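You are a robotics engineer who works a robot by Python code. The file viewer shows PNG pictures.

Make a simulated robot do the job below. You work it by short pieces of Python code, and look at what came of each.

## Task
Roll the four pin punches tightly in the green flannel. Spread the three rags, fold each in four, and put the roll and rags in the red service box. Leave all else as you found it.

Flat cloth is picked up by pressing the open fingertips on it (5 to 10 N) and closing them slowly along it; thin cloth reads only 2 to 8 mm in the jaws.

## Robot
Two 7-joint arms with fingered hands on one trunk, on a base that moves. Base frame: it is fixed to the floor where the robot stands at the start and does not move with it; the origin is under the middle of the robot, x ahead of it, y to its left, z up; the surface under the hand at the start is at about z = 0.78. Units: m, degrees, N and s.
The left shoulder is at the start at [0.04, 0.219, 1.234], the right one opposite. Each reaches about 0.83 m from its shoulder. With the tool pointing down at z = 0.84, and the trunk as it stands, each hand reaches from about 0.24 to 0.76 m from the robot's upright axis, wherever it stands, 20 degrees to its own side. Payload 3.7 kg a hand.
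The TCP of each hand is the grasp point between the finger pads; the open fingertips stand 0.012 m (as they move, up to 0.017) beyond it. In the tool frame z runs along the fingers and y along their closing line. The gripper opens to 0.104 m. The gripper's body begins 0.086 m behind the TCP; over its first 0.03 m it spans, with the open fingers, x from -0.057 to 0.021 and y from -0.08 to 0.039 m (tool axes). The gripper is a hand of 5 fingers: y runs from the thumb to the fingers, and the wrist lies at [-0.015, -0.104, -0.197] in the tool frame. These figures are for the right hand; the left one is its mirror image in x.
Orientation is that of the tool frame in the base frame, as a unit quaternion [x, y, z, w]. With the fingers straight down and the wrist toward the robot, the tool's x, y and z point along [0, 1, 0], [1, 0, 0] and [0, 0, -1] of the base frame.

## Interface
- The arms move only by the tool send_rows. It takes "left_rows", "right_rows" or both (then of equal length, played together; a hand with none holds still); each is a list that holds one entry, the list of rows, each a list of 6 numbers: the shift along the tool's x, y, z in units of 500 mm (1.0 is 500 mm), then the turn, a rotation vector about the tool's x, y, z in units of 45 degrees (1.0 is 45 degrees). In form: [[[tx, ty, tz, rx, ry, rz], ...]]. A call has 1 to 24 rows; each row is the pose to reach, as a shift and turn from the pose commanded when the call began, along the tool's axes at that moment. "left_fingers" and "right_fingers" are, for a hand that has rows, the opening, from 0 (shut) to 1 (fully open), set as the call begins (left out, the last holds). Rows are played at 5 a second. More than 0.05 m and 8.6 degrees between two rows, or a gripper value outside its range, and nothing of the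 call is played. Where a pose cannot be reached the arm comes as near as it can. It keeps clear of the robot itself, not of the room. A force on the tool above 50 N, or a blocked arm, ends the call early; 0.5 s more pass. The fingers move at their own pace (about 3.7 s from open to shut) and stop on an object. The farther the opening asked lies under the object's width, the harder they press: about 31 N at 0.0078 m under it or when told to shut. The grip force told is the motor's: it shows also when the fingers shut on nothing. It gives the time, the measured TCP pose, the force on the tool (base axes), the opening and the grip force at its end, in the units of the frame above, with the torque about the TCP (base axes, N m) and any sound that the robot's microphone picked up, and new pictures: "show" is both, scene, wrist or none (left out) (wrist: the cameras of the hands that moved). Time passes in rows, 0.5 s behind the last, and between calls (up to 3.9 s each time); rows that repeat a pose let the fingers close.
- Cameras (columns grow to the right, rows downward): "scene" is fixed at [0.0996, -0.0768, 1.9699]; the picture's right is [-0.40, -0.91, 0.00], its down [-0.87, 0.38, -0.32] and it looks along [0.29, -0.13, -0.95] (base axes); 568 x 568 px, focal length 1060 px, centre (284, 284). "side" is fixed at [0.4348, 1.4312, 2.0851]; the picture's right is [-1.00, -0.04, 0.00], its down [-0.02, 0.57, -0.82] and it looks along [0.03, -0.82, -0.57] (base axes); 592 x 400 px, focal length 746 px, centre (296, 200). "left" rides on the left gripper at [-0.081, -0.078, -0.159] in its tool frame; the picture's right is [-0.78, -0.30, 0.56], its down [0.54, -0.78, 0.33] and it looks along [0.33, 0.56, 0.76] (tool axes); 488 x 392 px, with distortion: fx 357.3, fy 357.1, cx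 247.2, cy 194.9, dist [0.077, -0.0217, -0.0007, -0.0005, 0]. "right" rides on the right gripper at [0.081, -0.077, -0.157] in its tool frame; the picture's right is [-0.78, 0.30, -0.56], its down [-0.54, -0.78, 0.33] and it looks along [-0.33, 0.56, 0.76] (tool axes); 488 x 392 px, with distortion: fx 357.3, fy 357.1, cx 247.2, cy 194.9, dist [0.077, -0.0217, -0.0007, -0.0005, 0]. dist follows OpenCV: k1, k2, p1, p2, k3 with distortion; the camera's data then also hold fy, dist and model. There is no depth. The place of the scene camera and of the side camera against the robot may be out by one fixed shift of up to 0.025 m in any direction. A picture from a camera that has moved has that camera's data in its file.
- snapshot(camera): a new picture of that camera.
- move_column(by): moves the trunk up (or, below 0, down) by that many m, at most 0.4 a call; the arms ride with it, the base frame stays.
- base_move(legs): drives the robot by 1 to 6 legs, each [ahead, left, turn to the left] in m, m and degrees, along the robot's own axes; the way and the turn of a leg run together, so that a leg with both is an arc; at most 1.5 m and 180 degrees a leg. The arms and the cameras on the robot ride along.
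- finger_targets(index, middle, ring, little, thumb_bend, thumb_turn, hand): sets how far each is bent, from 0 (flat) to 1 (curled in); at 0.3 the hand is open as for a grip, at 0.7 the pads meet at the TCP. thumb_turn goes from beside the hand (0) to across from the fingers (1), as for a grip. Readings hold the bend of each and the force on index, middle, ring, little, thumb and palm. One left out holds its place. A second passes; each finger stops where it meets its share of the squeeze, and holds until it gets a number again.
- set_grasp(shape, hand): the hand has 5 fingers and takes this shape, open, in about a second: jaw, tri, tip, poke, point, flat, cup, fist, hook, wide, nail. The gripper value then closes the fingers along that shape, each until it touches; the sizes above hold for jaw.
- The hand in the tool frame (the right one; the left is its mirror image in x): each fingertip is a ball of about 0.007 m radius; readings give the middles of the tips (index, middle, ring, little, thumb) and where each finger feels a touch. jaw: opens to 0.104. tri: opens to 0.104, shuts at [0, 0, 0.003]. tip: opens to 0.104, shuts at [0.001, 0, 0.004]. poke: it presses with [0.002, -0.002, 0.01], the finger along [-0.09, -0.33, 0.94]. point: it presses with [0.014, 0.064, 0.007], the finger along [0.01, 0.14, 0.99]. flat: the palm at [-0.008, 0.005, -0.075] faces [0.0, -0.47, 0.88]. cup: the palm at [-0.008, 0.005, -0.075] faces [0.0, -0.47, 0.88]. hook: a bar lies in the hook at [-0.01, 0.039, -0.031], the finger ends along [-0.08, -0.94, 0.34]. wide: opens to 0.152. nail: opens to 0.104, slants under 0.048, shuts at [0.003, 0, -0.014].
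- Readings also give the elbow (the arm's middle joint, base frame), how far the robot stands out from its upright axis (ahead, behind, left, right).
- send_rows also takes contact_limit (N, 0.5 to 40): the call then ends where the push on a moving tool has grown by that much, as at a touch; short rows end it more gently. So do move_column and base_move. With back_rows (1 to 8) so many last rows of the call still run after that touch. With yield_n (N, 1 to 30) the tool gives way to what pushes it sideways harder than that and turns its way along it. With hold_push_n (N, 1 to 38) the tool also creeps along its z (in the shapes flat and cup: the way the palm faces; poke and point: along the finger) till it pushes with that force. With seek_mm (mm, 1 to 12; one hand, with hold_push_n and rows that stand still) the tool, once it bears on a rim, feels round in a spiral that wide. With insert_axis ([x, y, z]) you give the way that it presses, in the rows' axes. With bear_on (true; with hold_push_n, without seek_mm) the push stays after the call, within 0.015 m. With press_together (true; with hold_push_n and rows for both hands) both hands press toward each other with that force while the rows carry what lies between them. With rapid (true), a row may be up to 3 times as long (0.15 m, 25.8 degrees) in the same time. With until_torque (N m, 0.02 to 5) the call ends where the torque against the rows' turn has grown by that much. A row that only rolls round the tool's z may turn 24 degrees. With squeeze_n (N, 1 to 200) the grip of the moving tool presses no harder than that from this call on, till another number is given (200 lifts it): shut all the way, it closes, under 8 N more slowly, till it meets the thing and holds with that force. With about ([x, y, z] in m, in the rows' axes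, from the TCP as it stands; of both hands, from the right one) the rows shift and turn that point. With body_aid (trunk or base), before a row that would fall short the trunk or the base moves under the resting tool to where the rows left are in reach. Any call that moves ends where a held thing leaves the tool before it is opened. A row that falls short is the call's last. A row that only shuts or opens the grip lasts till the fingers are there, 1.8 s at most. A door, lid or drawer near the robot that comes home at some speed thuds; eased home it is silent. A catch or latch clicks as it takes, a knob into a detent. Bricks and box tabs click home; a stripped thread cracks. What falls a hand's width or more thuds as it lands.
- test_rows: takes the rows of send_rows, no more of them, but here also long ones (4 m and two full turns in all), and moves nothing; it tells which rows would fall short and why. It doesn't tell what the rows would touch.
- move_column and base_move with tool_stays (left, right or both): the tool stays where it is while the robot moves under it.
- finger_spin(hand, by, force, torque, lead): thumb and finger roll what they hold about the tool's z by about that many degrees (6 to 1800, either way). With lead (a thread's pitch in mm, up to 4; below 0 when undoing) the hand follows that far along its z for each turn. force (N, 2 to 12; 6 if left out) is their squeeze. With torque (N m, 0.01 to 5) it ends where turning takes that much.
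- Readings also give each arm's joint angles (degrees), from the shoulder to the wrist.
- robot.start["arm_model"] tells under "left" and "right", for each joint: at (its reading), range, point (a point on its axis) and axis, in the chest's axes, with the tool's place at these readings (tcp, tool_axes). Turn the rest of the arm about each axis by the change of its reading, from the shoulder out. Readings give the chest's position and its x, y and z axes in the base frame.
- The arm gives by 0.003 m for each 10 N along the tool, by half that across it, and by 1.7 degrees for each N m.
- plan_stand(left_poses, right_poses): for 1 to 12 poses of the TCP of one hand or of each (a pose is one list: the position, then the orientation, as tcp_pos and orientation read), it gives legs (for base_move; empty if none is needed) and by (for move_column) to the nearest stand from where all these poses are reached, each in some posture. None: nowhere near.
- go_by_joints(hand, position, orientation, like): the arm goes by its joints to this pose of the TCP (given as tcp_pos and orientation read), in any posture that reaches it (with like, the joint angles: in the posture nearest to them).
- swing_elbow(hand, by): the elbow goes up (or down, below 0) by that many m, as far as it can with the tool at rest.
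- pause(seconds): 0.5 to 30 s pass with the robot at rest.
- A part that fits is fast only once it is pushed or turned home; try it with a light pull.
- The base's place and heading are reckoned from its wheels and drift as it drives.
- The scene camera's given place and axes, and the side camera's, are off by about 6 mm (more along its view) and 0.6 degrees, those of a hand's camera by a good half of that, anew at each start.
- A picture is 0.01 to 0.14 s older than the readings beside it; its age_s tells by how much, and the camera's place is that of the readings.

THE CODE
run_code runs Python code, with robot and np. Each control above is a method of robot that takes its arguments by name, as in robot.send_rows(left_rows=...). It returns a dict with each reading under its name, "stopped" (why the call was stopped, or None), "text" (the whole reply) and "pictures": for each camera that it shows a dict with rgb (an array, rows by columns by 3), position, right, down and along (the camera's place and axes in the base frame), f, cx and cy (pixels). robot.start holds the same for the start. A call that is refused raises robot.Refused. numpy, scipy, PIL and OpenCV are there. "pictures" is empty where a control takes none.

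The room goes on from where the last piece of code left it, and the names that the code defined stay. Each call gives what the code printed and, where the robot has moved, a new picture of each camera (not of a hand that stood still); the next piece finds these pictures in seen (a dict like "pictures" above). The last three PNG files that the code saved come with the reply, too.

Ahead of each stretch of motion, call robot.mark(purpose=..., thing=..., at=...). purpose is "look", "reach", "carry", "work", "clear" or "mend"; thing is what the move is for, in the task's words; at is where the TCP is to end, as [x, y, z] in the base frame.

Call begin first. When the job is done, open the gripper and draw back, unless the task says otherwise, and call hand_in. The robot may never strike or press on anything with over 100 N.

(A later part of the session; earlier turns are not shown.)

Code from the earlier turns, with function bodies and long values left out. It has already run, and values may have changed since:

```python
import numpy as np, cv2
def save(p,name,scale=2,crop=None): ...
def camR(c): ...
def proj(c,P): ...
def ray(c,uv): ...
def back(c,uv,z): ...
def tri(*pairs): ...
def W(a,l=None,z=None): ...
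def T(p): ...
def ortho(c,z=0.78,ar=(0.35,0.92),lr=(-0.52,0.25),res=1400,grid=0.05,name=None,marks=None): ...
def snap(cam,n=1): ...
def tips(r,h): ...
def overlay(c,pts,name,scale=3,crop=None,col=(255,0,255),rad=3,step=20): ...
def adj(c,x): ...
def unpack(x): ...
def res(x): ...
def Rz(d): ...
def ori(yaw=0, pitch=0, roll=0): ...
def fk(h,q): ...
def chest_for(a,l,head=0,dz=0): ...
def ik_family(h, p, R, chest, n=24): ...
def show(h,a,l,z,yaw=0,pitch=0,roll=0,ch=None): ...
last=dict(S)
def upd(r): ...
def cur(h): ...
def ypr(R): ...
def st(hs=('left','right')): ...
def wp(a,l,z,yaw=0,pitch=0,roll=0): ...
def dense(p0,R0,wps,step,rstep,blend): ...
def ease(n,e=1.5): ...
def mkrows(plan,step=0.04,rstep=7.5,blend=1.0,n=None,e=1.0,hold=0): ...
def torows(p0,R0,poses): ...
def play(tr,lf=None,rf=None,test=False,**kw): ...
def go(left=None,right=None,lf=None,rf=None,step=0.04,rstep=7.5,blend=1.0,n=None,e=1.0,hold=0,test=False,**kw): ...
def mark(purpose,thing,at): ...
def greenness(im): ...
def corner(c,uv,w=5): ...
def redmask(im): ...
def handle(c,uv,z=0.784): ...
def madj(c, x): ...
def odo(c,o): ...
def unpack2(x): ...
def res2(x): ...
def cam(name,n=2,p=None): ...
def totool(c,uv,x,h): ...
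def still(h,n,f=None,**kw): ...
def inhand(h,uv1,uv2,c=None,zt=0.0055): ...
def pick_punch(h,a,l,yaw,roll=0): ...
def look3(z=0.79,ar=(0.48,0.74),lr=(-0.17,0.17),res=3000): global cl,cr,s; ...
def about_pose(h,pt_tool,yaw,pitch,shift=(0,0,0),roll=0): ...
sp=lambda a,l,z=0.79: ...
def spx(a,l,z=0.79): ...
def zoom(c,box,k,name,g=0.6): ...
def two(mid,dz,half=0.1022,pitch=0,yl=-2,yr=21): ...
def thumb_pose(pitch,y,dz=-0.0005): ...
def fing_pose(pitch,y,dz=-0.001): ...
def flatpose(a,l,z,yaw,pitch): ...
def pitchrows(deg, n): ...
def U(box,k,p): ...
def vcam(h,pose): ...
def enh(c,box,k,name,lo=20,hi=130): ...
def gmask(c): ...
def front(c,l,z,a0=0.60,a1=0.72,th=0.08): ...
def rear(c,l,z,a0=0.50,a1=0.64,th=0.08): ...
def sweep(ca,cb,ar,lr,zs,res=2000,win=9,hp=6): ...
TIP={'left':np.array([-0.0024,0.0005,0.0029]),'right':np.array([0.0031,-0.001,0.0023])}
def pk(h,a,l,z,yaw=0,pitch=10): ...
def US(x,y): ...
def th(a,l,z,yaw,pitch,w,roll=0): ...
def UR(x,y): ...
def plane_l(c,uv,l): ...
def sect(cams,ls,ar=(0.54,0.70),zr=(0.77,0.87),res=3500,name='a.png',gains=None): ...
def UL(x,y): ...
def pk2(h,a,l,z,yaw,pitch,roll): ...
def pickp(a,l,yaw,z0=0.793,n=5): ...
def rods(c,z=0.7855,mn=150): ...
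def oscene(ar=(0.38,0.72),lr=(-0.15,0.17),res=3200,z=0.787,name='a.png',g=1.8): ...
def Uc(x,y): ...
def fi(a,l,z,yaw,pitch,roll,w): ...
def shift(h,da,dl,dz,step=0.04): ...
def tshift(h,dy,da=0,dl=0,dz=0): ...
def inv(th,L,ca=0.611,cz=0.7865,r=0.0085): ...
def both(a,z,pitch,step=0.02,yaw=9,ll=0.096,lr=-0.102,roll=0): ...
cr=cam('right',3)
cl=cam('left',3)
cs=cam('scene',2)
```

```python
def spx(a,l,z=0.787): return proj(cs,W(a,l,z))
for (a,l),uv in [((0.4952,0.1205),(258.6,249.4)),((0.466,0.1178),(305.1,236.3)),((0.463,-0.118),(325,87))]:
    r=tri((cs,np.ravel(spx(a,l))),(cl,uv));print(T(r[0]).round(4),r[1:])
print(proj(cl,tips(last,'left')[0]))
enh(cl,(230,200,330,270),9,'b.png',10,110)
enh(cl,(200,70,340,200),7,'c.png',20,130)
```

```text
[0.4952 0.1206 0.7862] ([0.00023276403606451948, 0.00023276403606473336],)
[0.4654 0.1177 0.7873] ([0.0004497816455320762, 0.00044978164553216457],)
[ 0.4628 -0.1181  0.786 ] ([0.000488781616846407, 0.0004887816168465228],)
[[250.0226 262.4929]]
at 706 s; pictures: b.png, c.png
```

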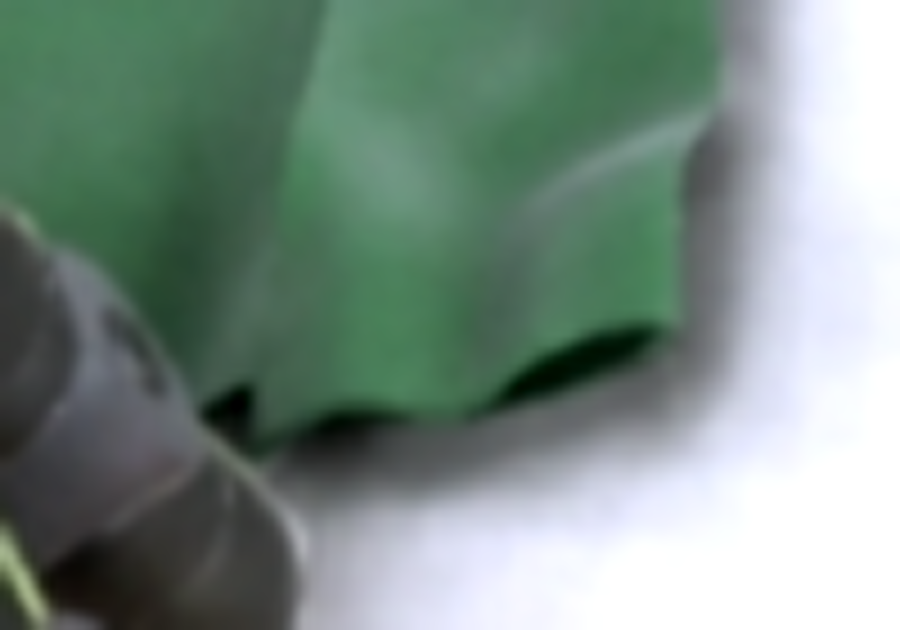

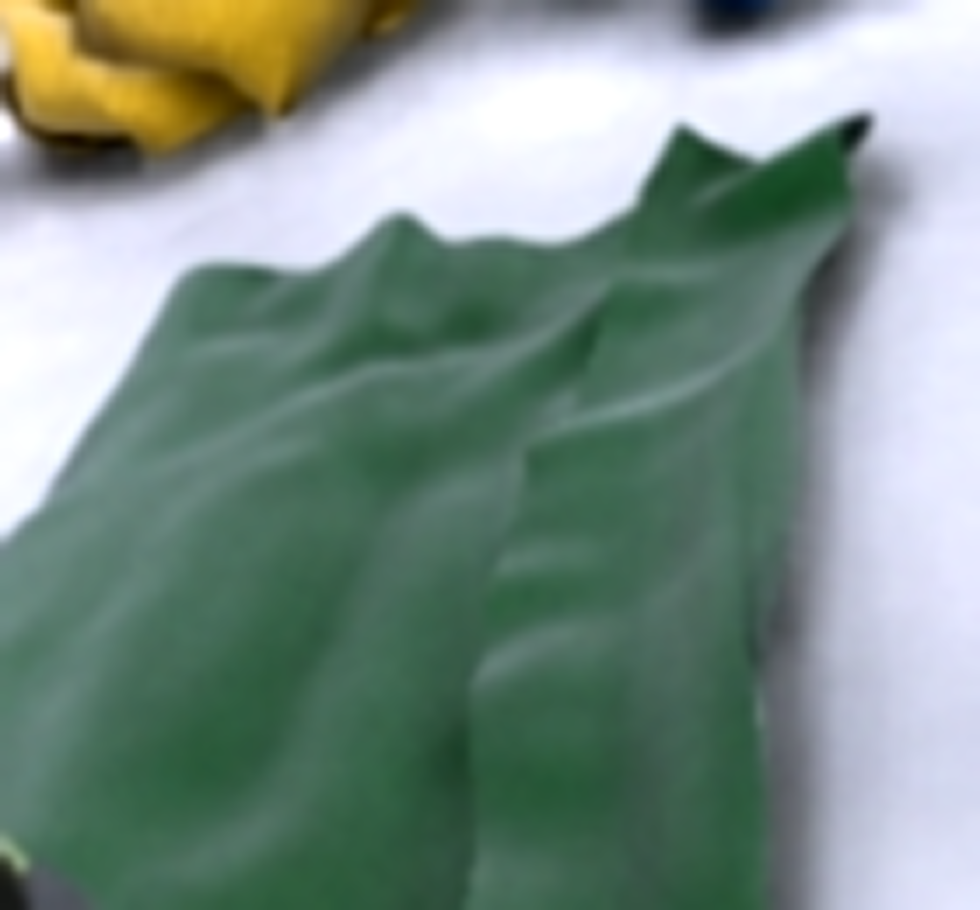

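```python
mark('work','hem of the green flannel',[0.43,0.118,0.79])
go(left=[pk2('left',0.4895,0.1175,0.799,-70,27,-16)],step=0.02)
go(left=[pk2('left',0.4895,0.1175,0.784,-70,27,-16)],step=0.003,contact_limit=2.0)
st('left'); print(T(tips(last,'left')[0]).round(4))
cl=cam('left',2);enh(cl,(200,170,360,300),6,'b.png',10,130)
```

```text
left tcp [0.4909 0.1193 0.7905] ypr [-70.4  27.1 -15.9] F [-0.   0.3  2.1] w 0.0 gf 0.0 ff [0.0, 0.0, 0.1, 0.0, 0.0, 0.0] elbow [0.352 0.486 1.095] q [70.8, 41.4, -116.3, 88.2, 5.4, 28.0, 68.1]
   t 709.3 stopped stopped in row 7 (left hand): the force on the tool changed by as much as was asked; the commanded pose now lies on the row's line, as far along as the tool got
[0.4889 0.1174 0.7884]
at 709 s; pictures: scene, left, side, b.png
```

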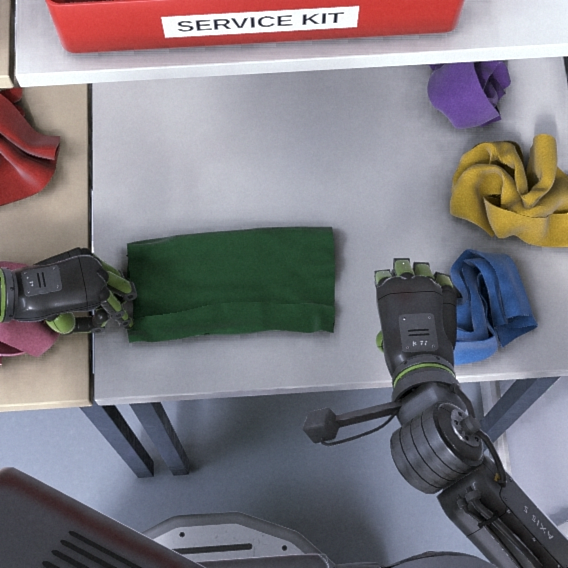

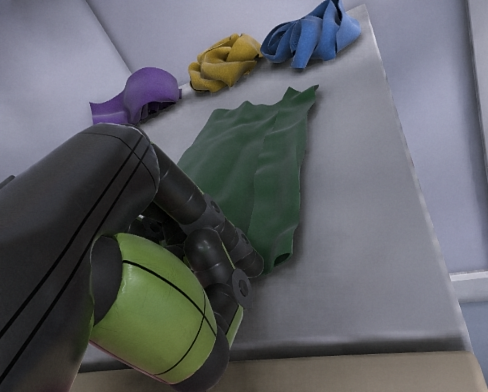

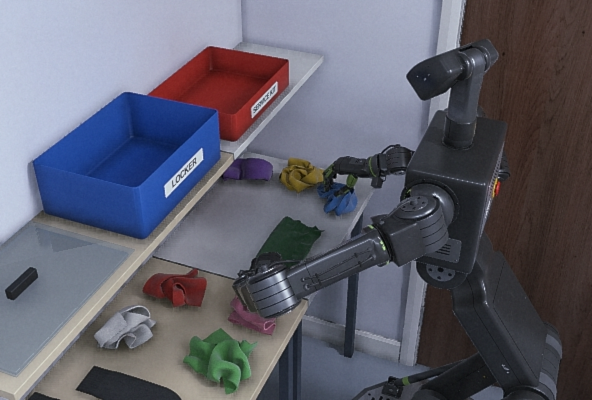

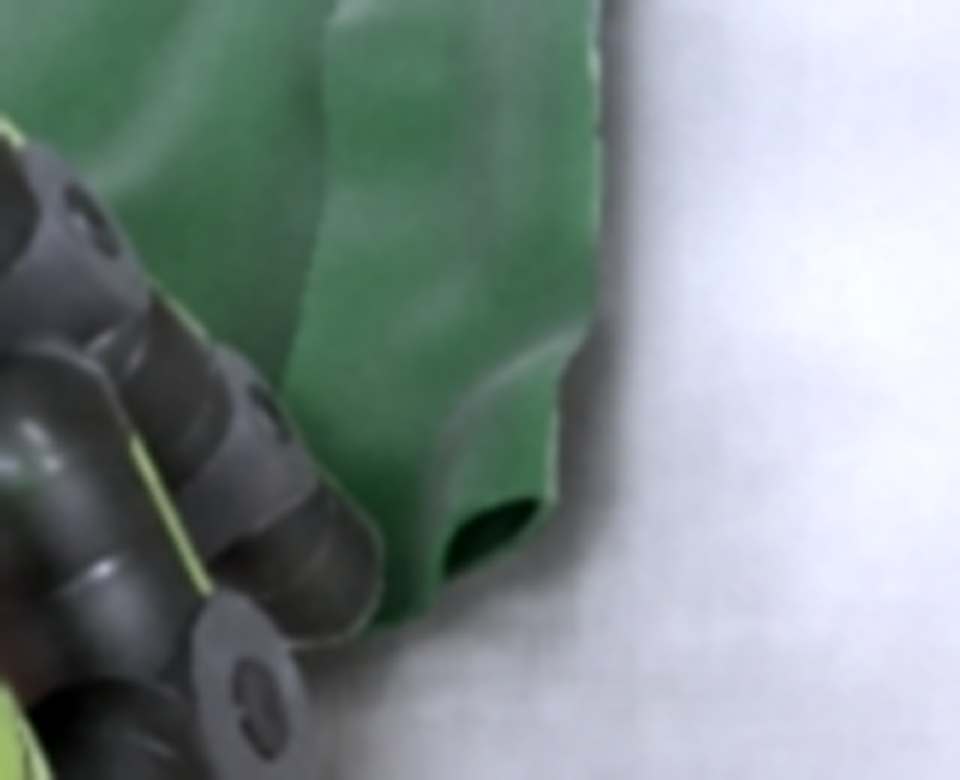

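```python
go(left=[shift('left',-0.015,0.003,-0.0008,0.006),shift('left',-0.05,0.002,-0.0008,0.008)],hold=1)
st('left'); print(T(tips(last,'left')[0]).round(4))
cl=cam('left',2);enh(cl,(150,130,350,300),5,'b.png',10,130)
cs=cam('scene',2);oscene((0.38,0.72),(-0.17,0.17),2800,0.787,'a.png')
```

```text
left tcp [0.4416 0.1215 0.7902] ypr [-70.3  27.2 -15.9] F [0.5 0.3 3. ] w 0.0 gf 0.1 ff [0.0, 0.0, 0.0, 0.1, 0.1, 0.0] elbow [0.329 0.51  1.091] q [67.8, 47.0, -115.5, 98.7, 4.5, 21.7, 64.2]
   t 711.2 stopped None
[0.4386 0.1208 0.7879]
at 711 s; pictures: scene, left, side, b.png, a.png
```

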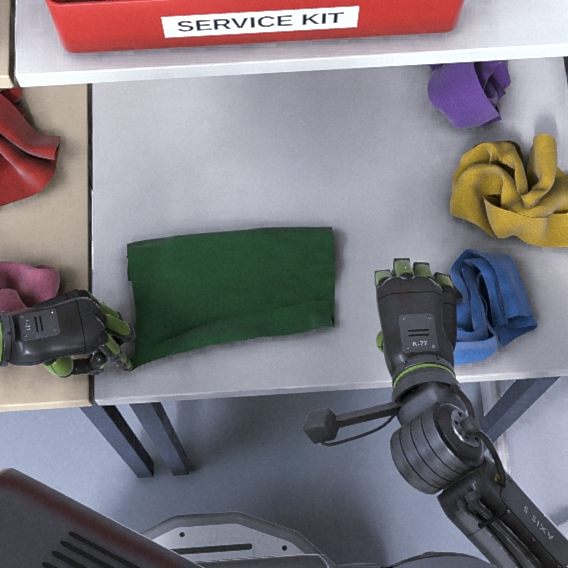

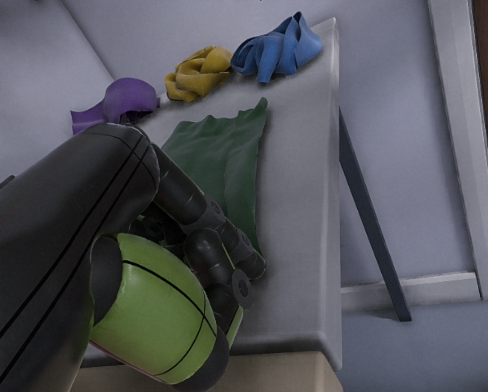

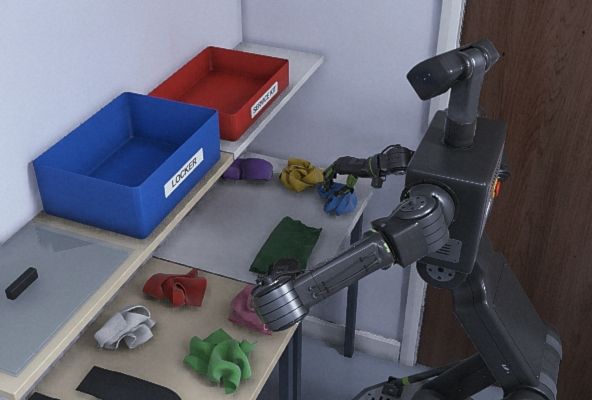

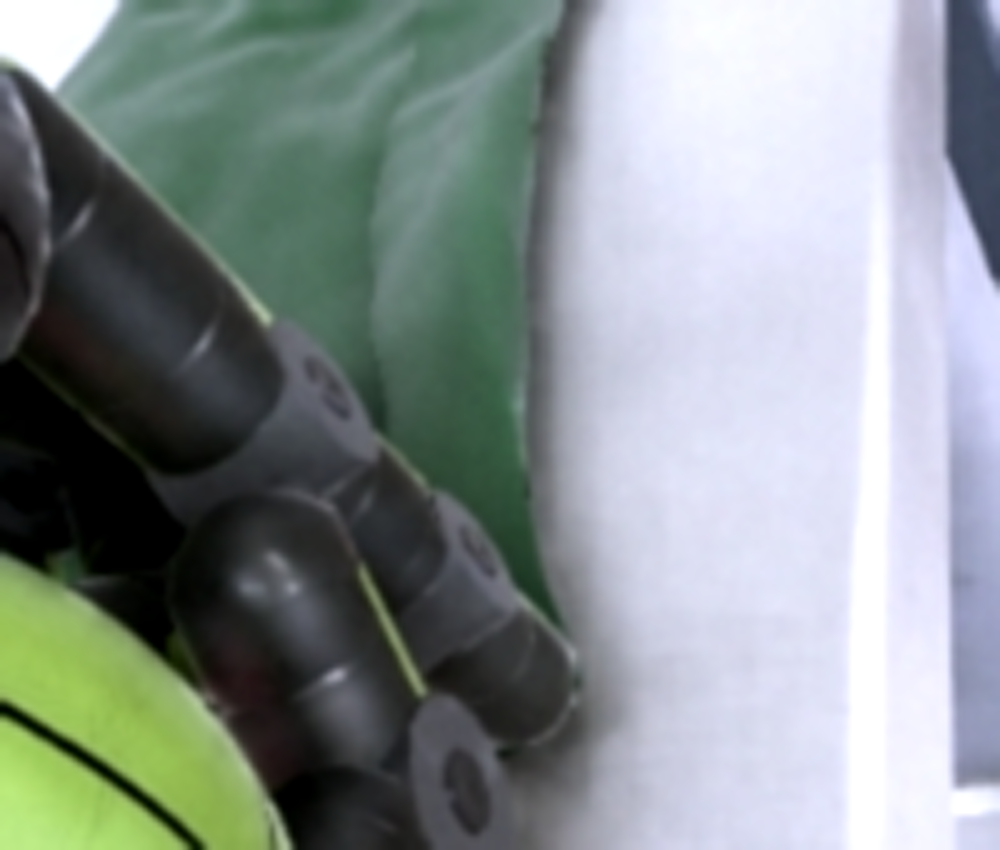

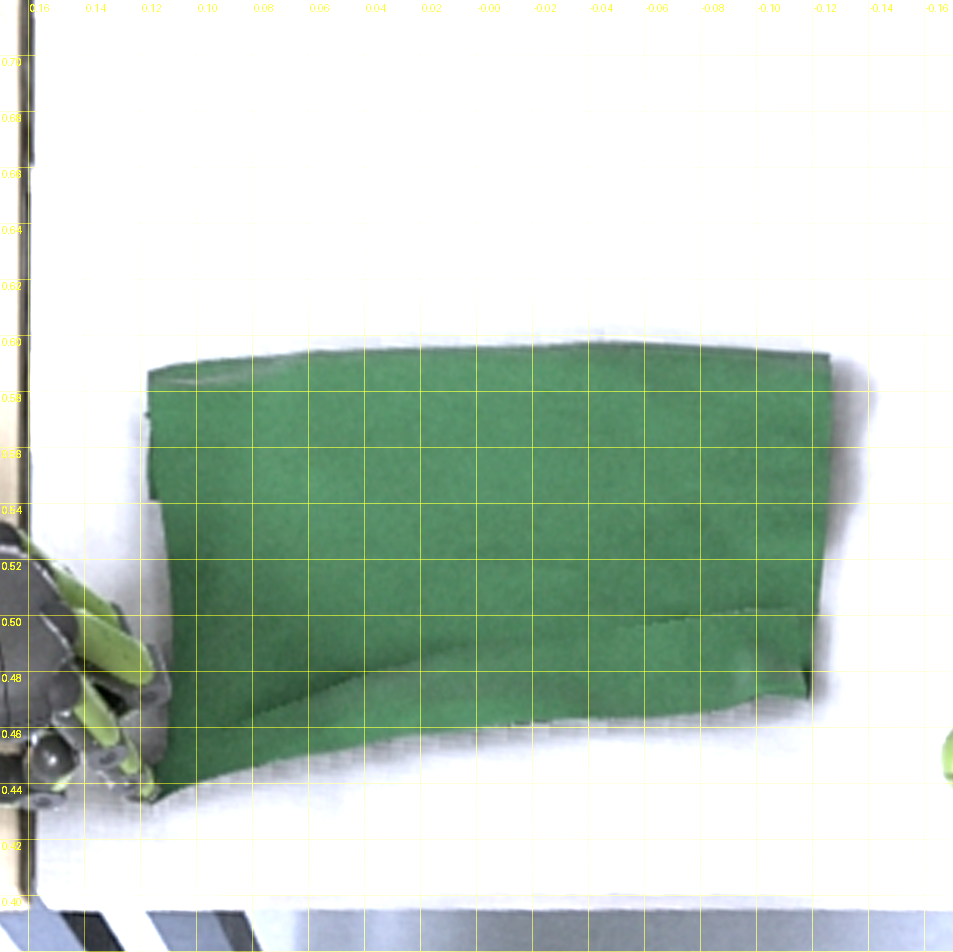

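```python
go(left=[shift('left',0.002,0.004,0.014,0.012),pk2('left',0.457,0.118,0.800,-70,27,-16)+(0.012,)],hold=1)
st('left'); print(T(tips(last,'left')[0]).round(4))
cl=cam('left',3);enh(cl,(170,110,340,300),5,'b.png',10,130)
cs=cam('scene',2);oscene((0.38,0.72),(-0.17,0.17),2800,0.787,'a.png')
```

```text
left tcp [0.4592 0.1199 0.8006] ypr [-69.7  27.1 -16.1] F [-0.1  0.4  0.6] w 0.0 gf 0.1 ff [0.1, 0.0, 0.0, 0.0, 0.1, 0.0] elbow [0.337 0.505 1.1  ] q [70.7, 45.9, -116.3, 97.3, 4.8, 22.6, 66.8]
   t 712.4 stopped None
[0.4559 0.1183 0.7986]
at 713 s; pictures: scene, left, side, b.png, a.png
```

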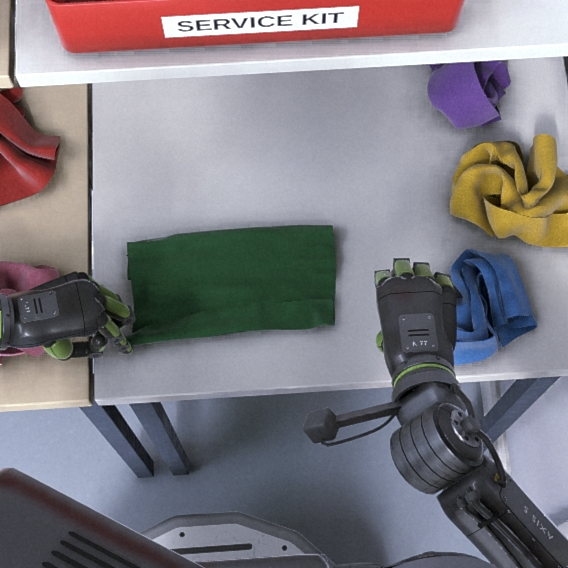

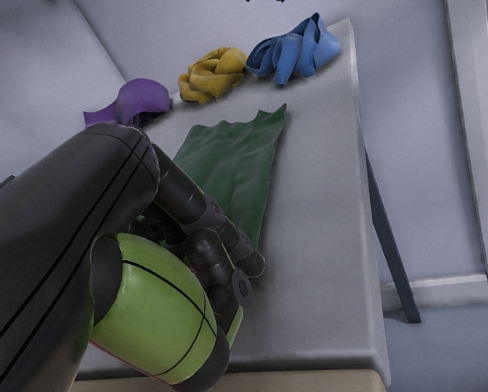

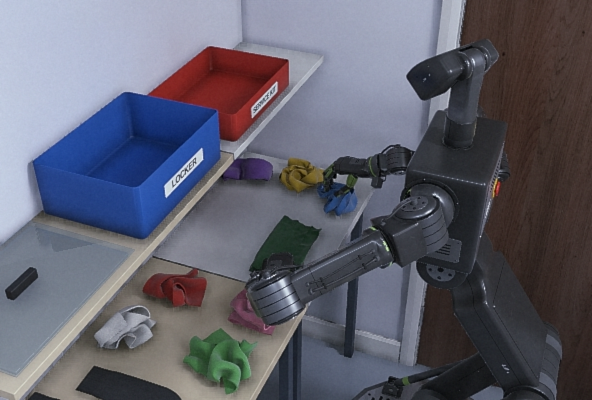

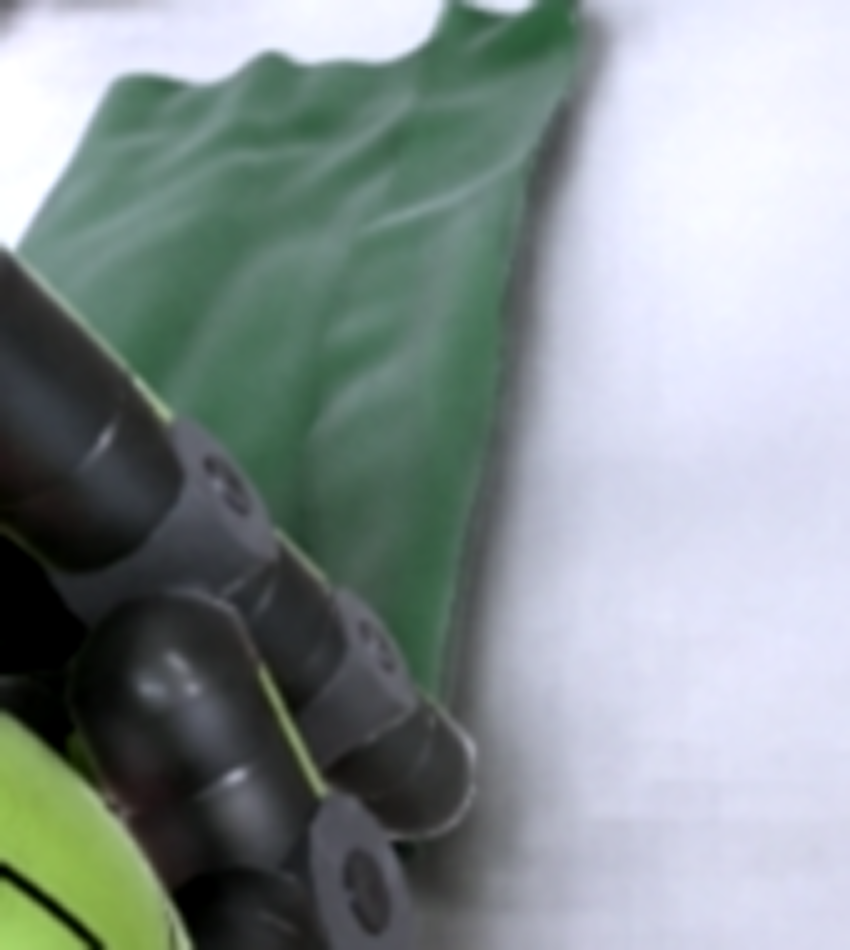

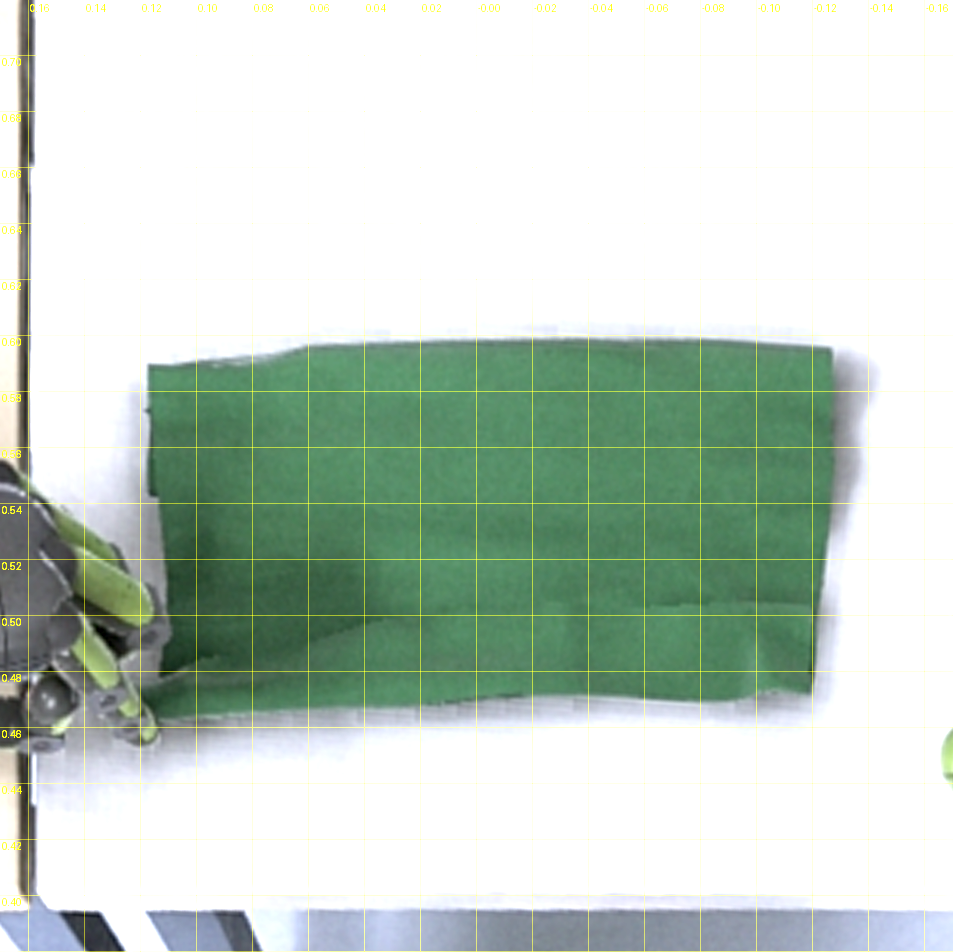

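```python
mark('work','hem of the green flannel',[0.472,0.03,0.792])
P=lambda a,l,z,s=0.012: pk2('left',a,l,z,-70,27,-16)+(s,)
go(left=[P(0.465,0.140,0.801),P(0.490,0.136,0.796),P(0.490,0.112,0.7915,0.008),P(0.474,0.088,0.7912,0.008),P(0.473,0.05,0.7912,0.01)],hold=1)
st('left'); print(T(tips(last,'left')[0]).round(4))
cl=cam('left',3);enh(cl,(170,110,340,320),4.5,'b.png',10,130)
cs=cam('scene',2);oscene((0.38,0.72),(-0.17,0.17),2800,0.787,'a.png')
```

```text
left tcp [0.4754 0.0534 0.7929] ypr [-69.9  27.  -15.9] F [-0.2  0.3  0.6] w 0.0 gf 0.0 ff [0.1, 0.0, 0.0, 0.0, 0.0, 0.0] elbow [0.368 0.458 1.08 ] q [68.7, 35.1, -113.6, 92.1, 6.3, 17.2, 68.6]
   t 716.9 stopped None
[0.4721 0.0518 0.7909]
at 717 s; pictures: scene, left, side, b.png, a.png
```

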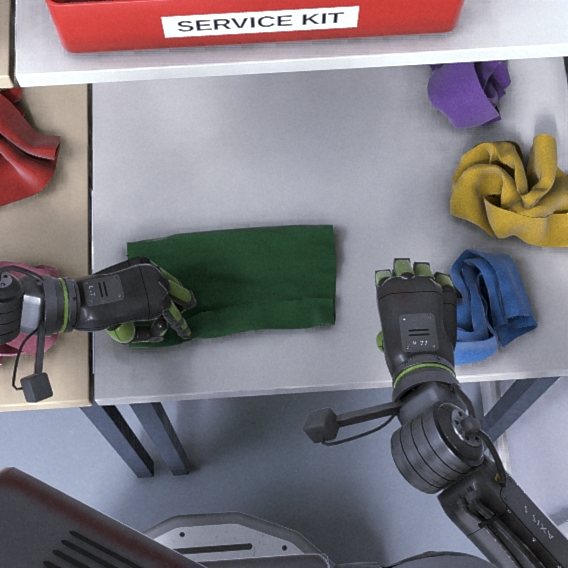

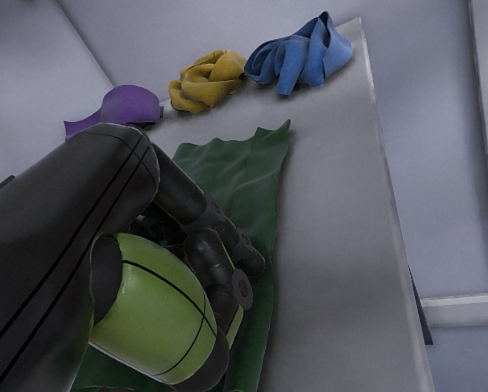

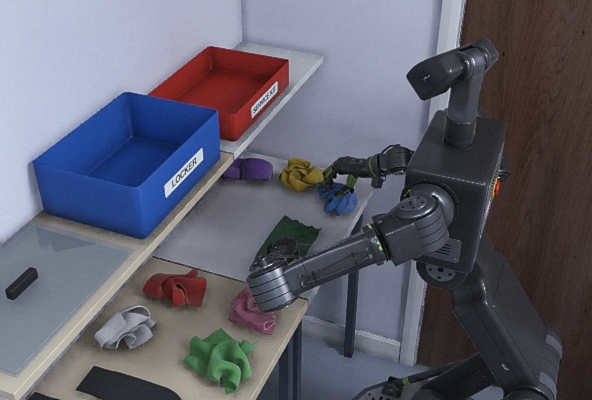

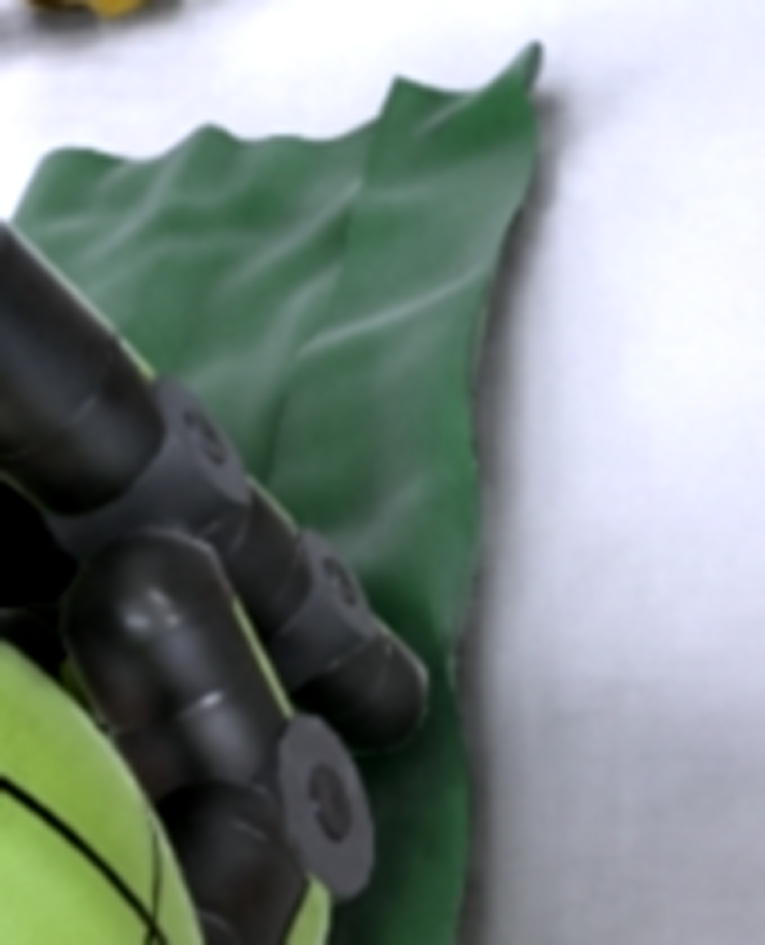

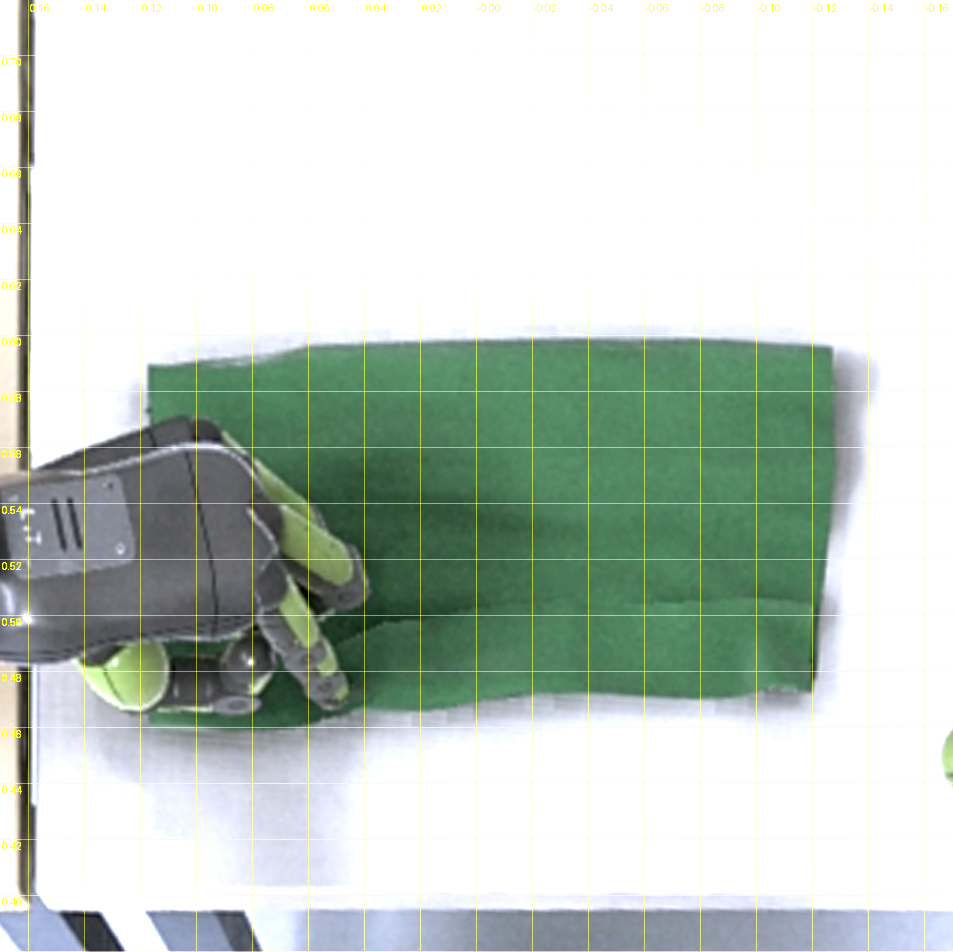

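```python
cr=cam('right',3)
for (a,l),uv in [((0.504,-0.121),(258.4,127.3)),((0.473,-0.12),(289.6,119.3))]:
    r=tri((cs,np.ravel(spx(a,l))),(cl,uv));print(T(r[0]).round(4),r[1:])
enh(cr,(0,170,170,330),6,'c.png',20,170)
zoom(cs,(270,270,350,350),10,'a.png',0.5)
cd=cam('side',3);zoom(cd,(260,200,340,270),12,'b.png',0.5)
```

```text
[ 0.5021 -0.1206  0.7926] ([8.486639220431923e-05, 8.486639220440423e-05],)
[ 0.4719 -0.1198  0.7903] ([6.240129794690478e-05, 6.240129794670351e-05],)
at 717 s; pictures: c.png, a.png, b.png
```

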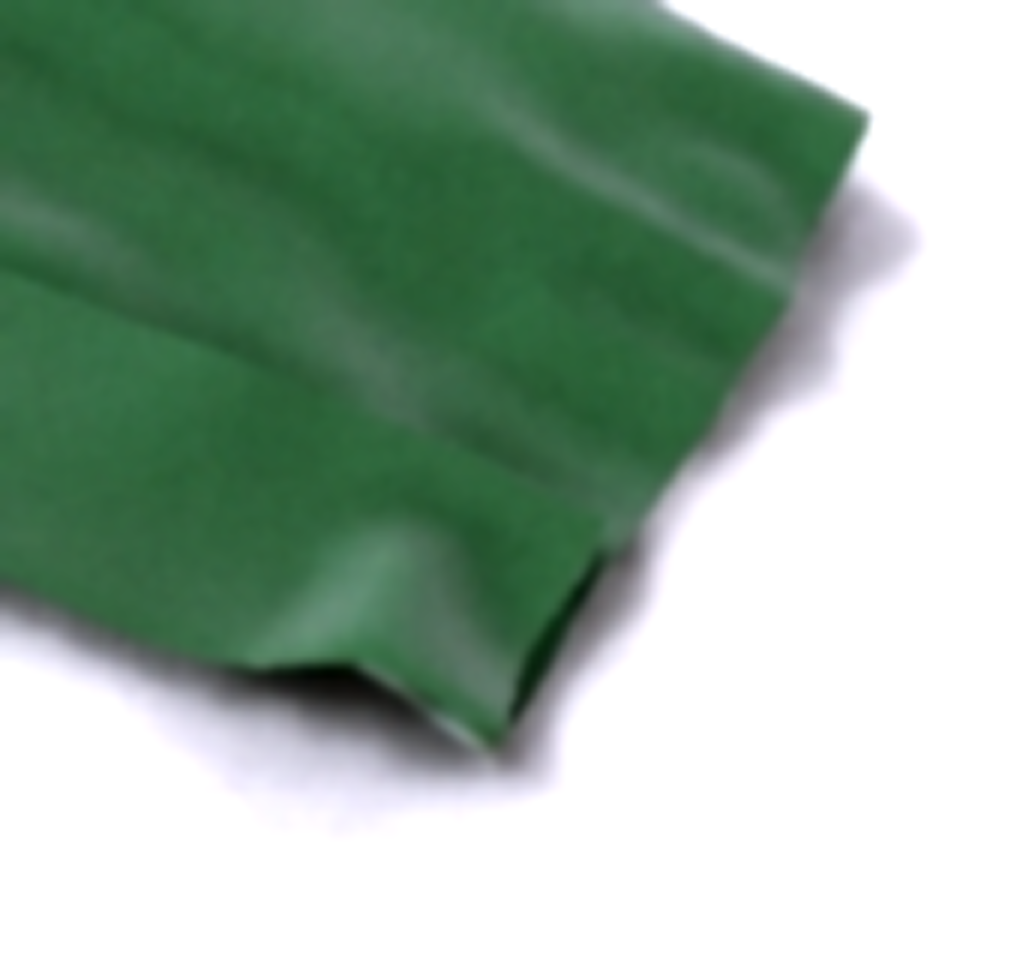

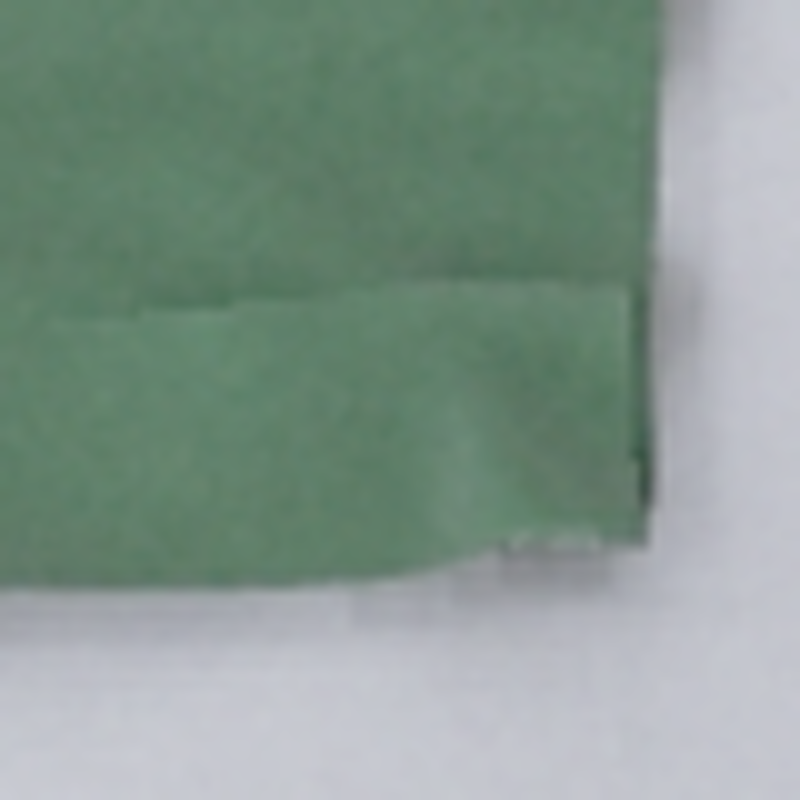

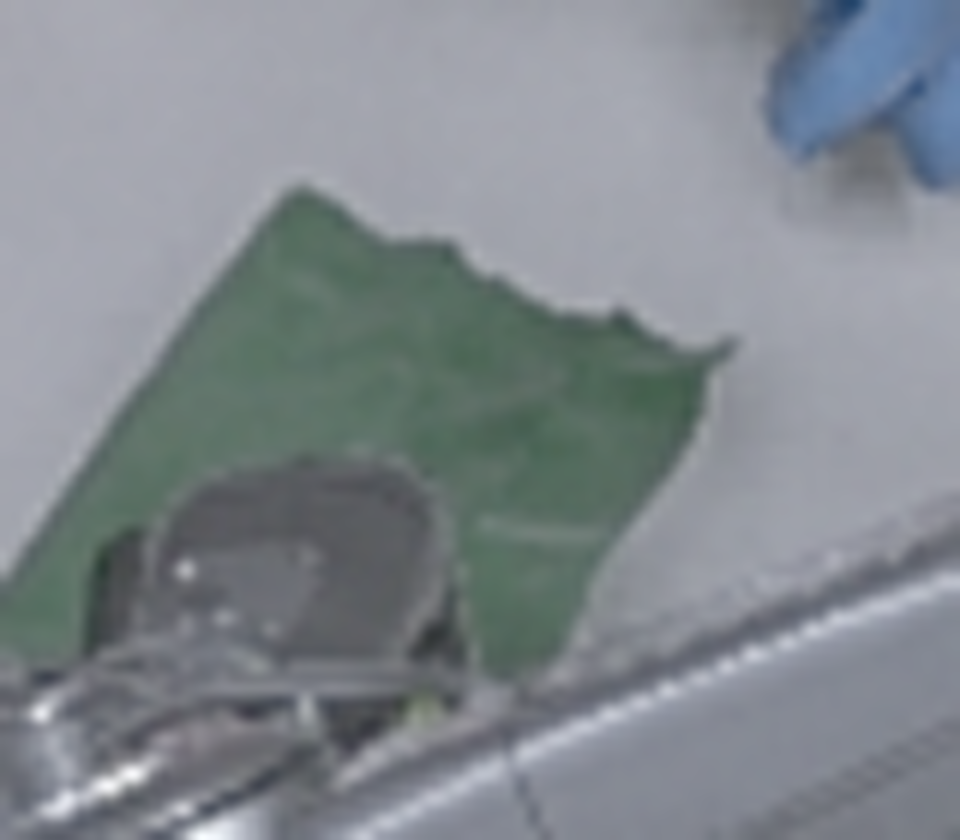

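```python
mark('reach','roll of green flannel',[0.568,0.0,0.86])
go(left=[shift('left',0.004,0.01,0.03,0.015),wp(0.535,0.19,0.865,-60,15,0)],right=[wp(0.49,-0.14,0.885,0,18,0),wp(0.555,-0.04,0.875,2,8,0)],rf=0.72,step=0.035,hold=1)
st()
cl=cam('left',3);cr=cam('right',3);cs=cam('scene',2)
enh(cl,(200,100,440,340),4,'b.png',5,120)
enh(cr,(0,100,330,392),3,'c.png',10,170)
oscene((0.38,0.72),(-0.17,0.17),2800,0.787,'a.png')
```

```text
left tcp [0.5353 0.1895 0.865 ] ypr [-60.   14.8   0. ] F [0.3 0.1 0.4] w 0.0 gf 0.1 ff [0.1, 0.0, 0.0, 0.2, 0.0, 0.0] elbow [0.34  0.517 1.213] q [100.7, 48.1, -136.0, 109.5, 6.6, -0.3, 77.0]
right tcp [ 0.5542 -0.0402  0.8749] ypr [ 2.   8.1 -0.2] F [0.1 0.4 0.3] w 0.0772 gf 0.1 ff [0.0, 0.1, 0.0, 0.0, 0.0, 0.1] elbow [ 0.244 -0.237  0.904] q [19.8, 17.9, -32.7, 120.8, 0.8, -89.5, 35.7]
   t 719.8 stopped None
at 720 s; pictures: scene, right, left, side, b.png, c.png, a.png
```

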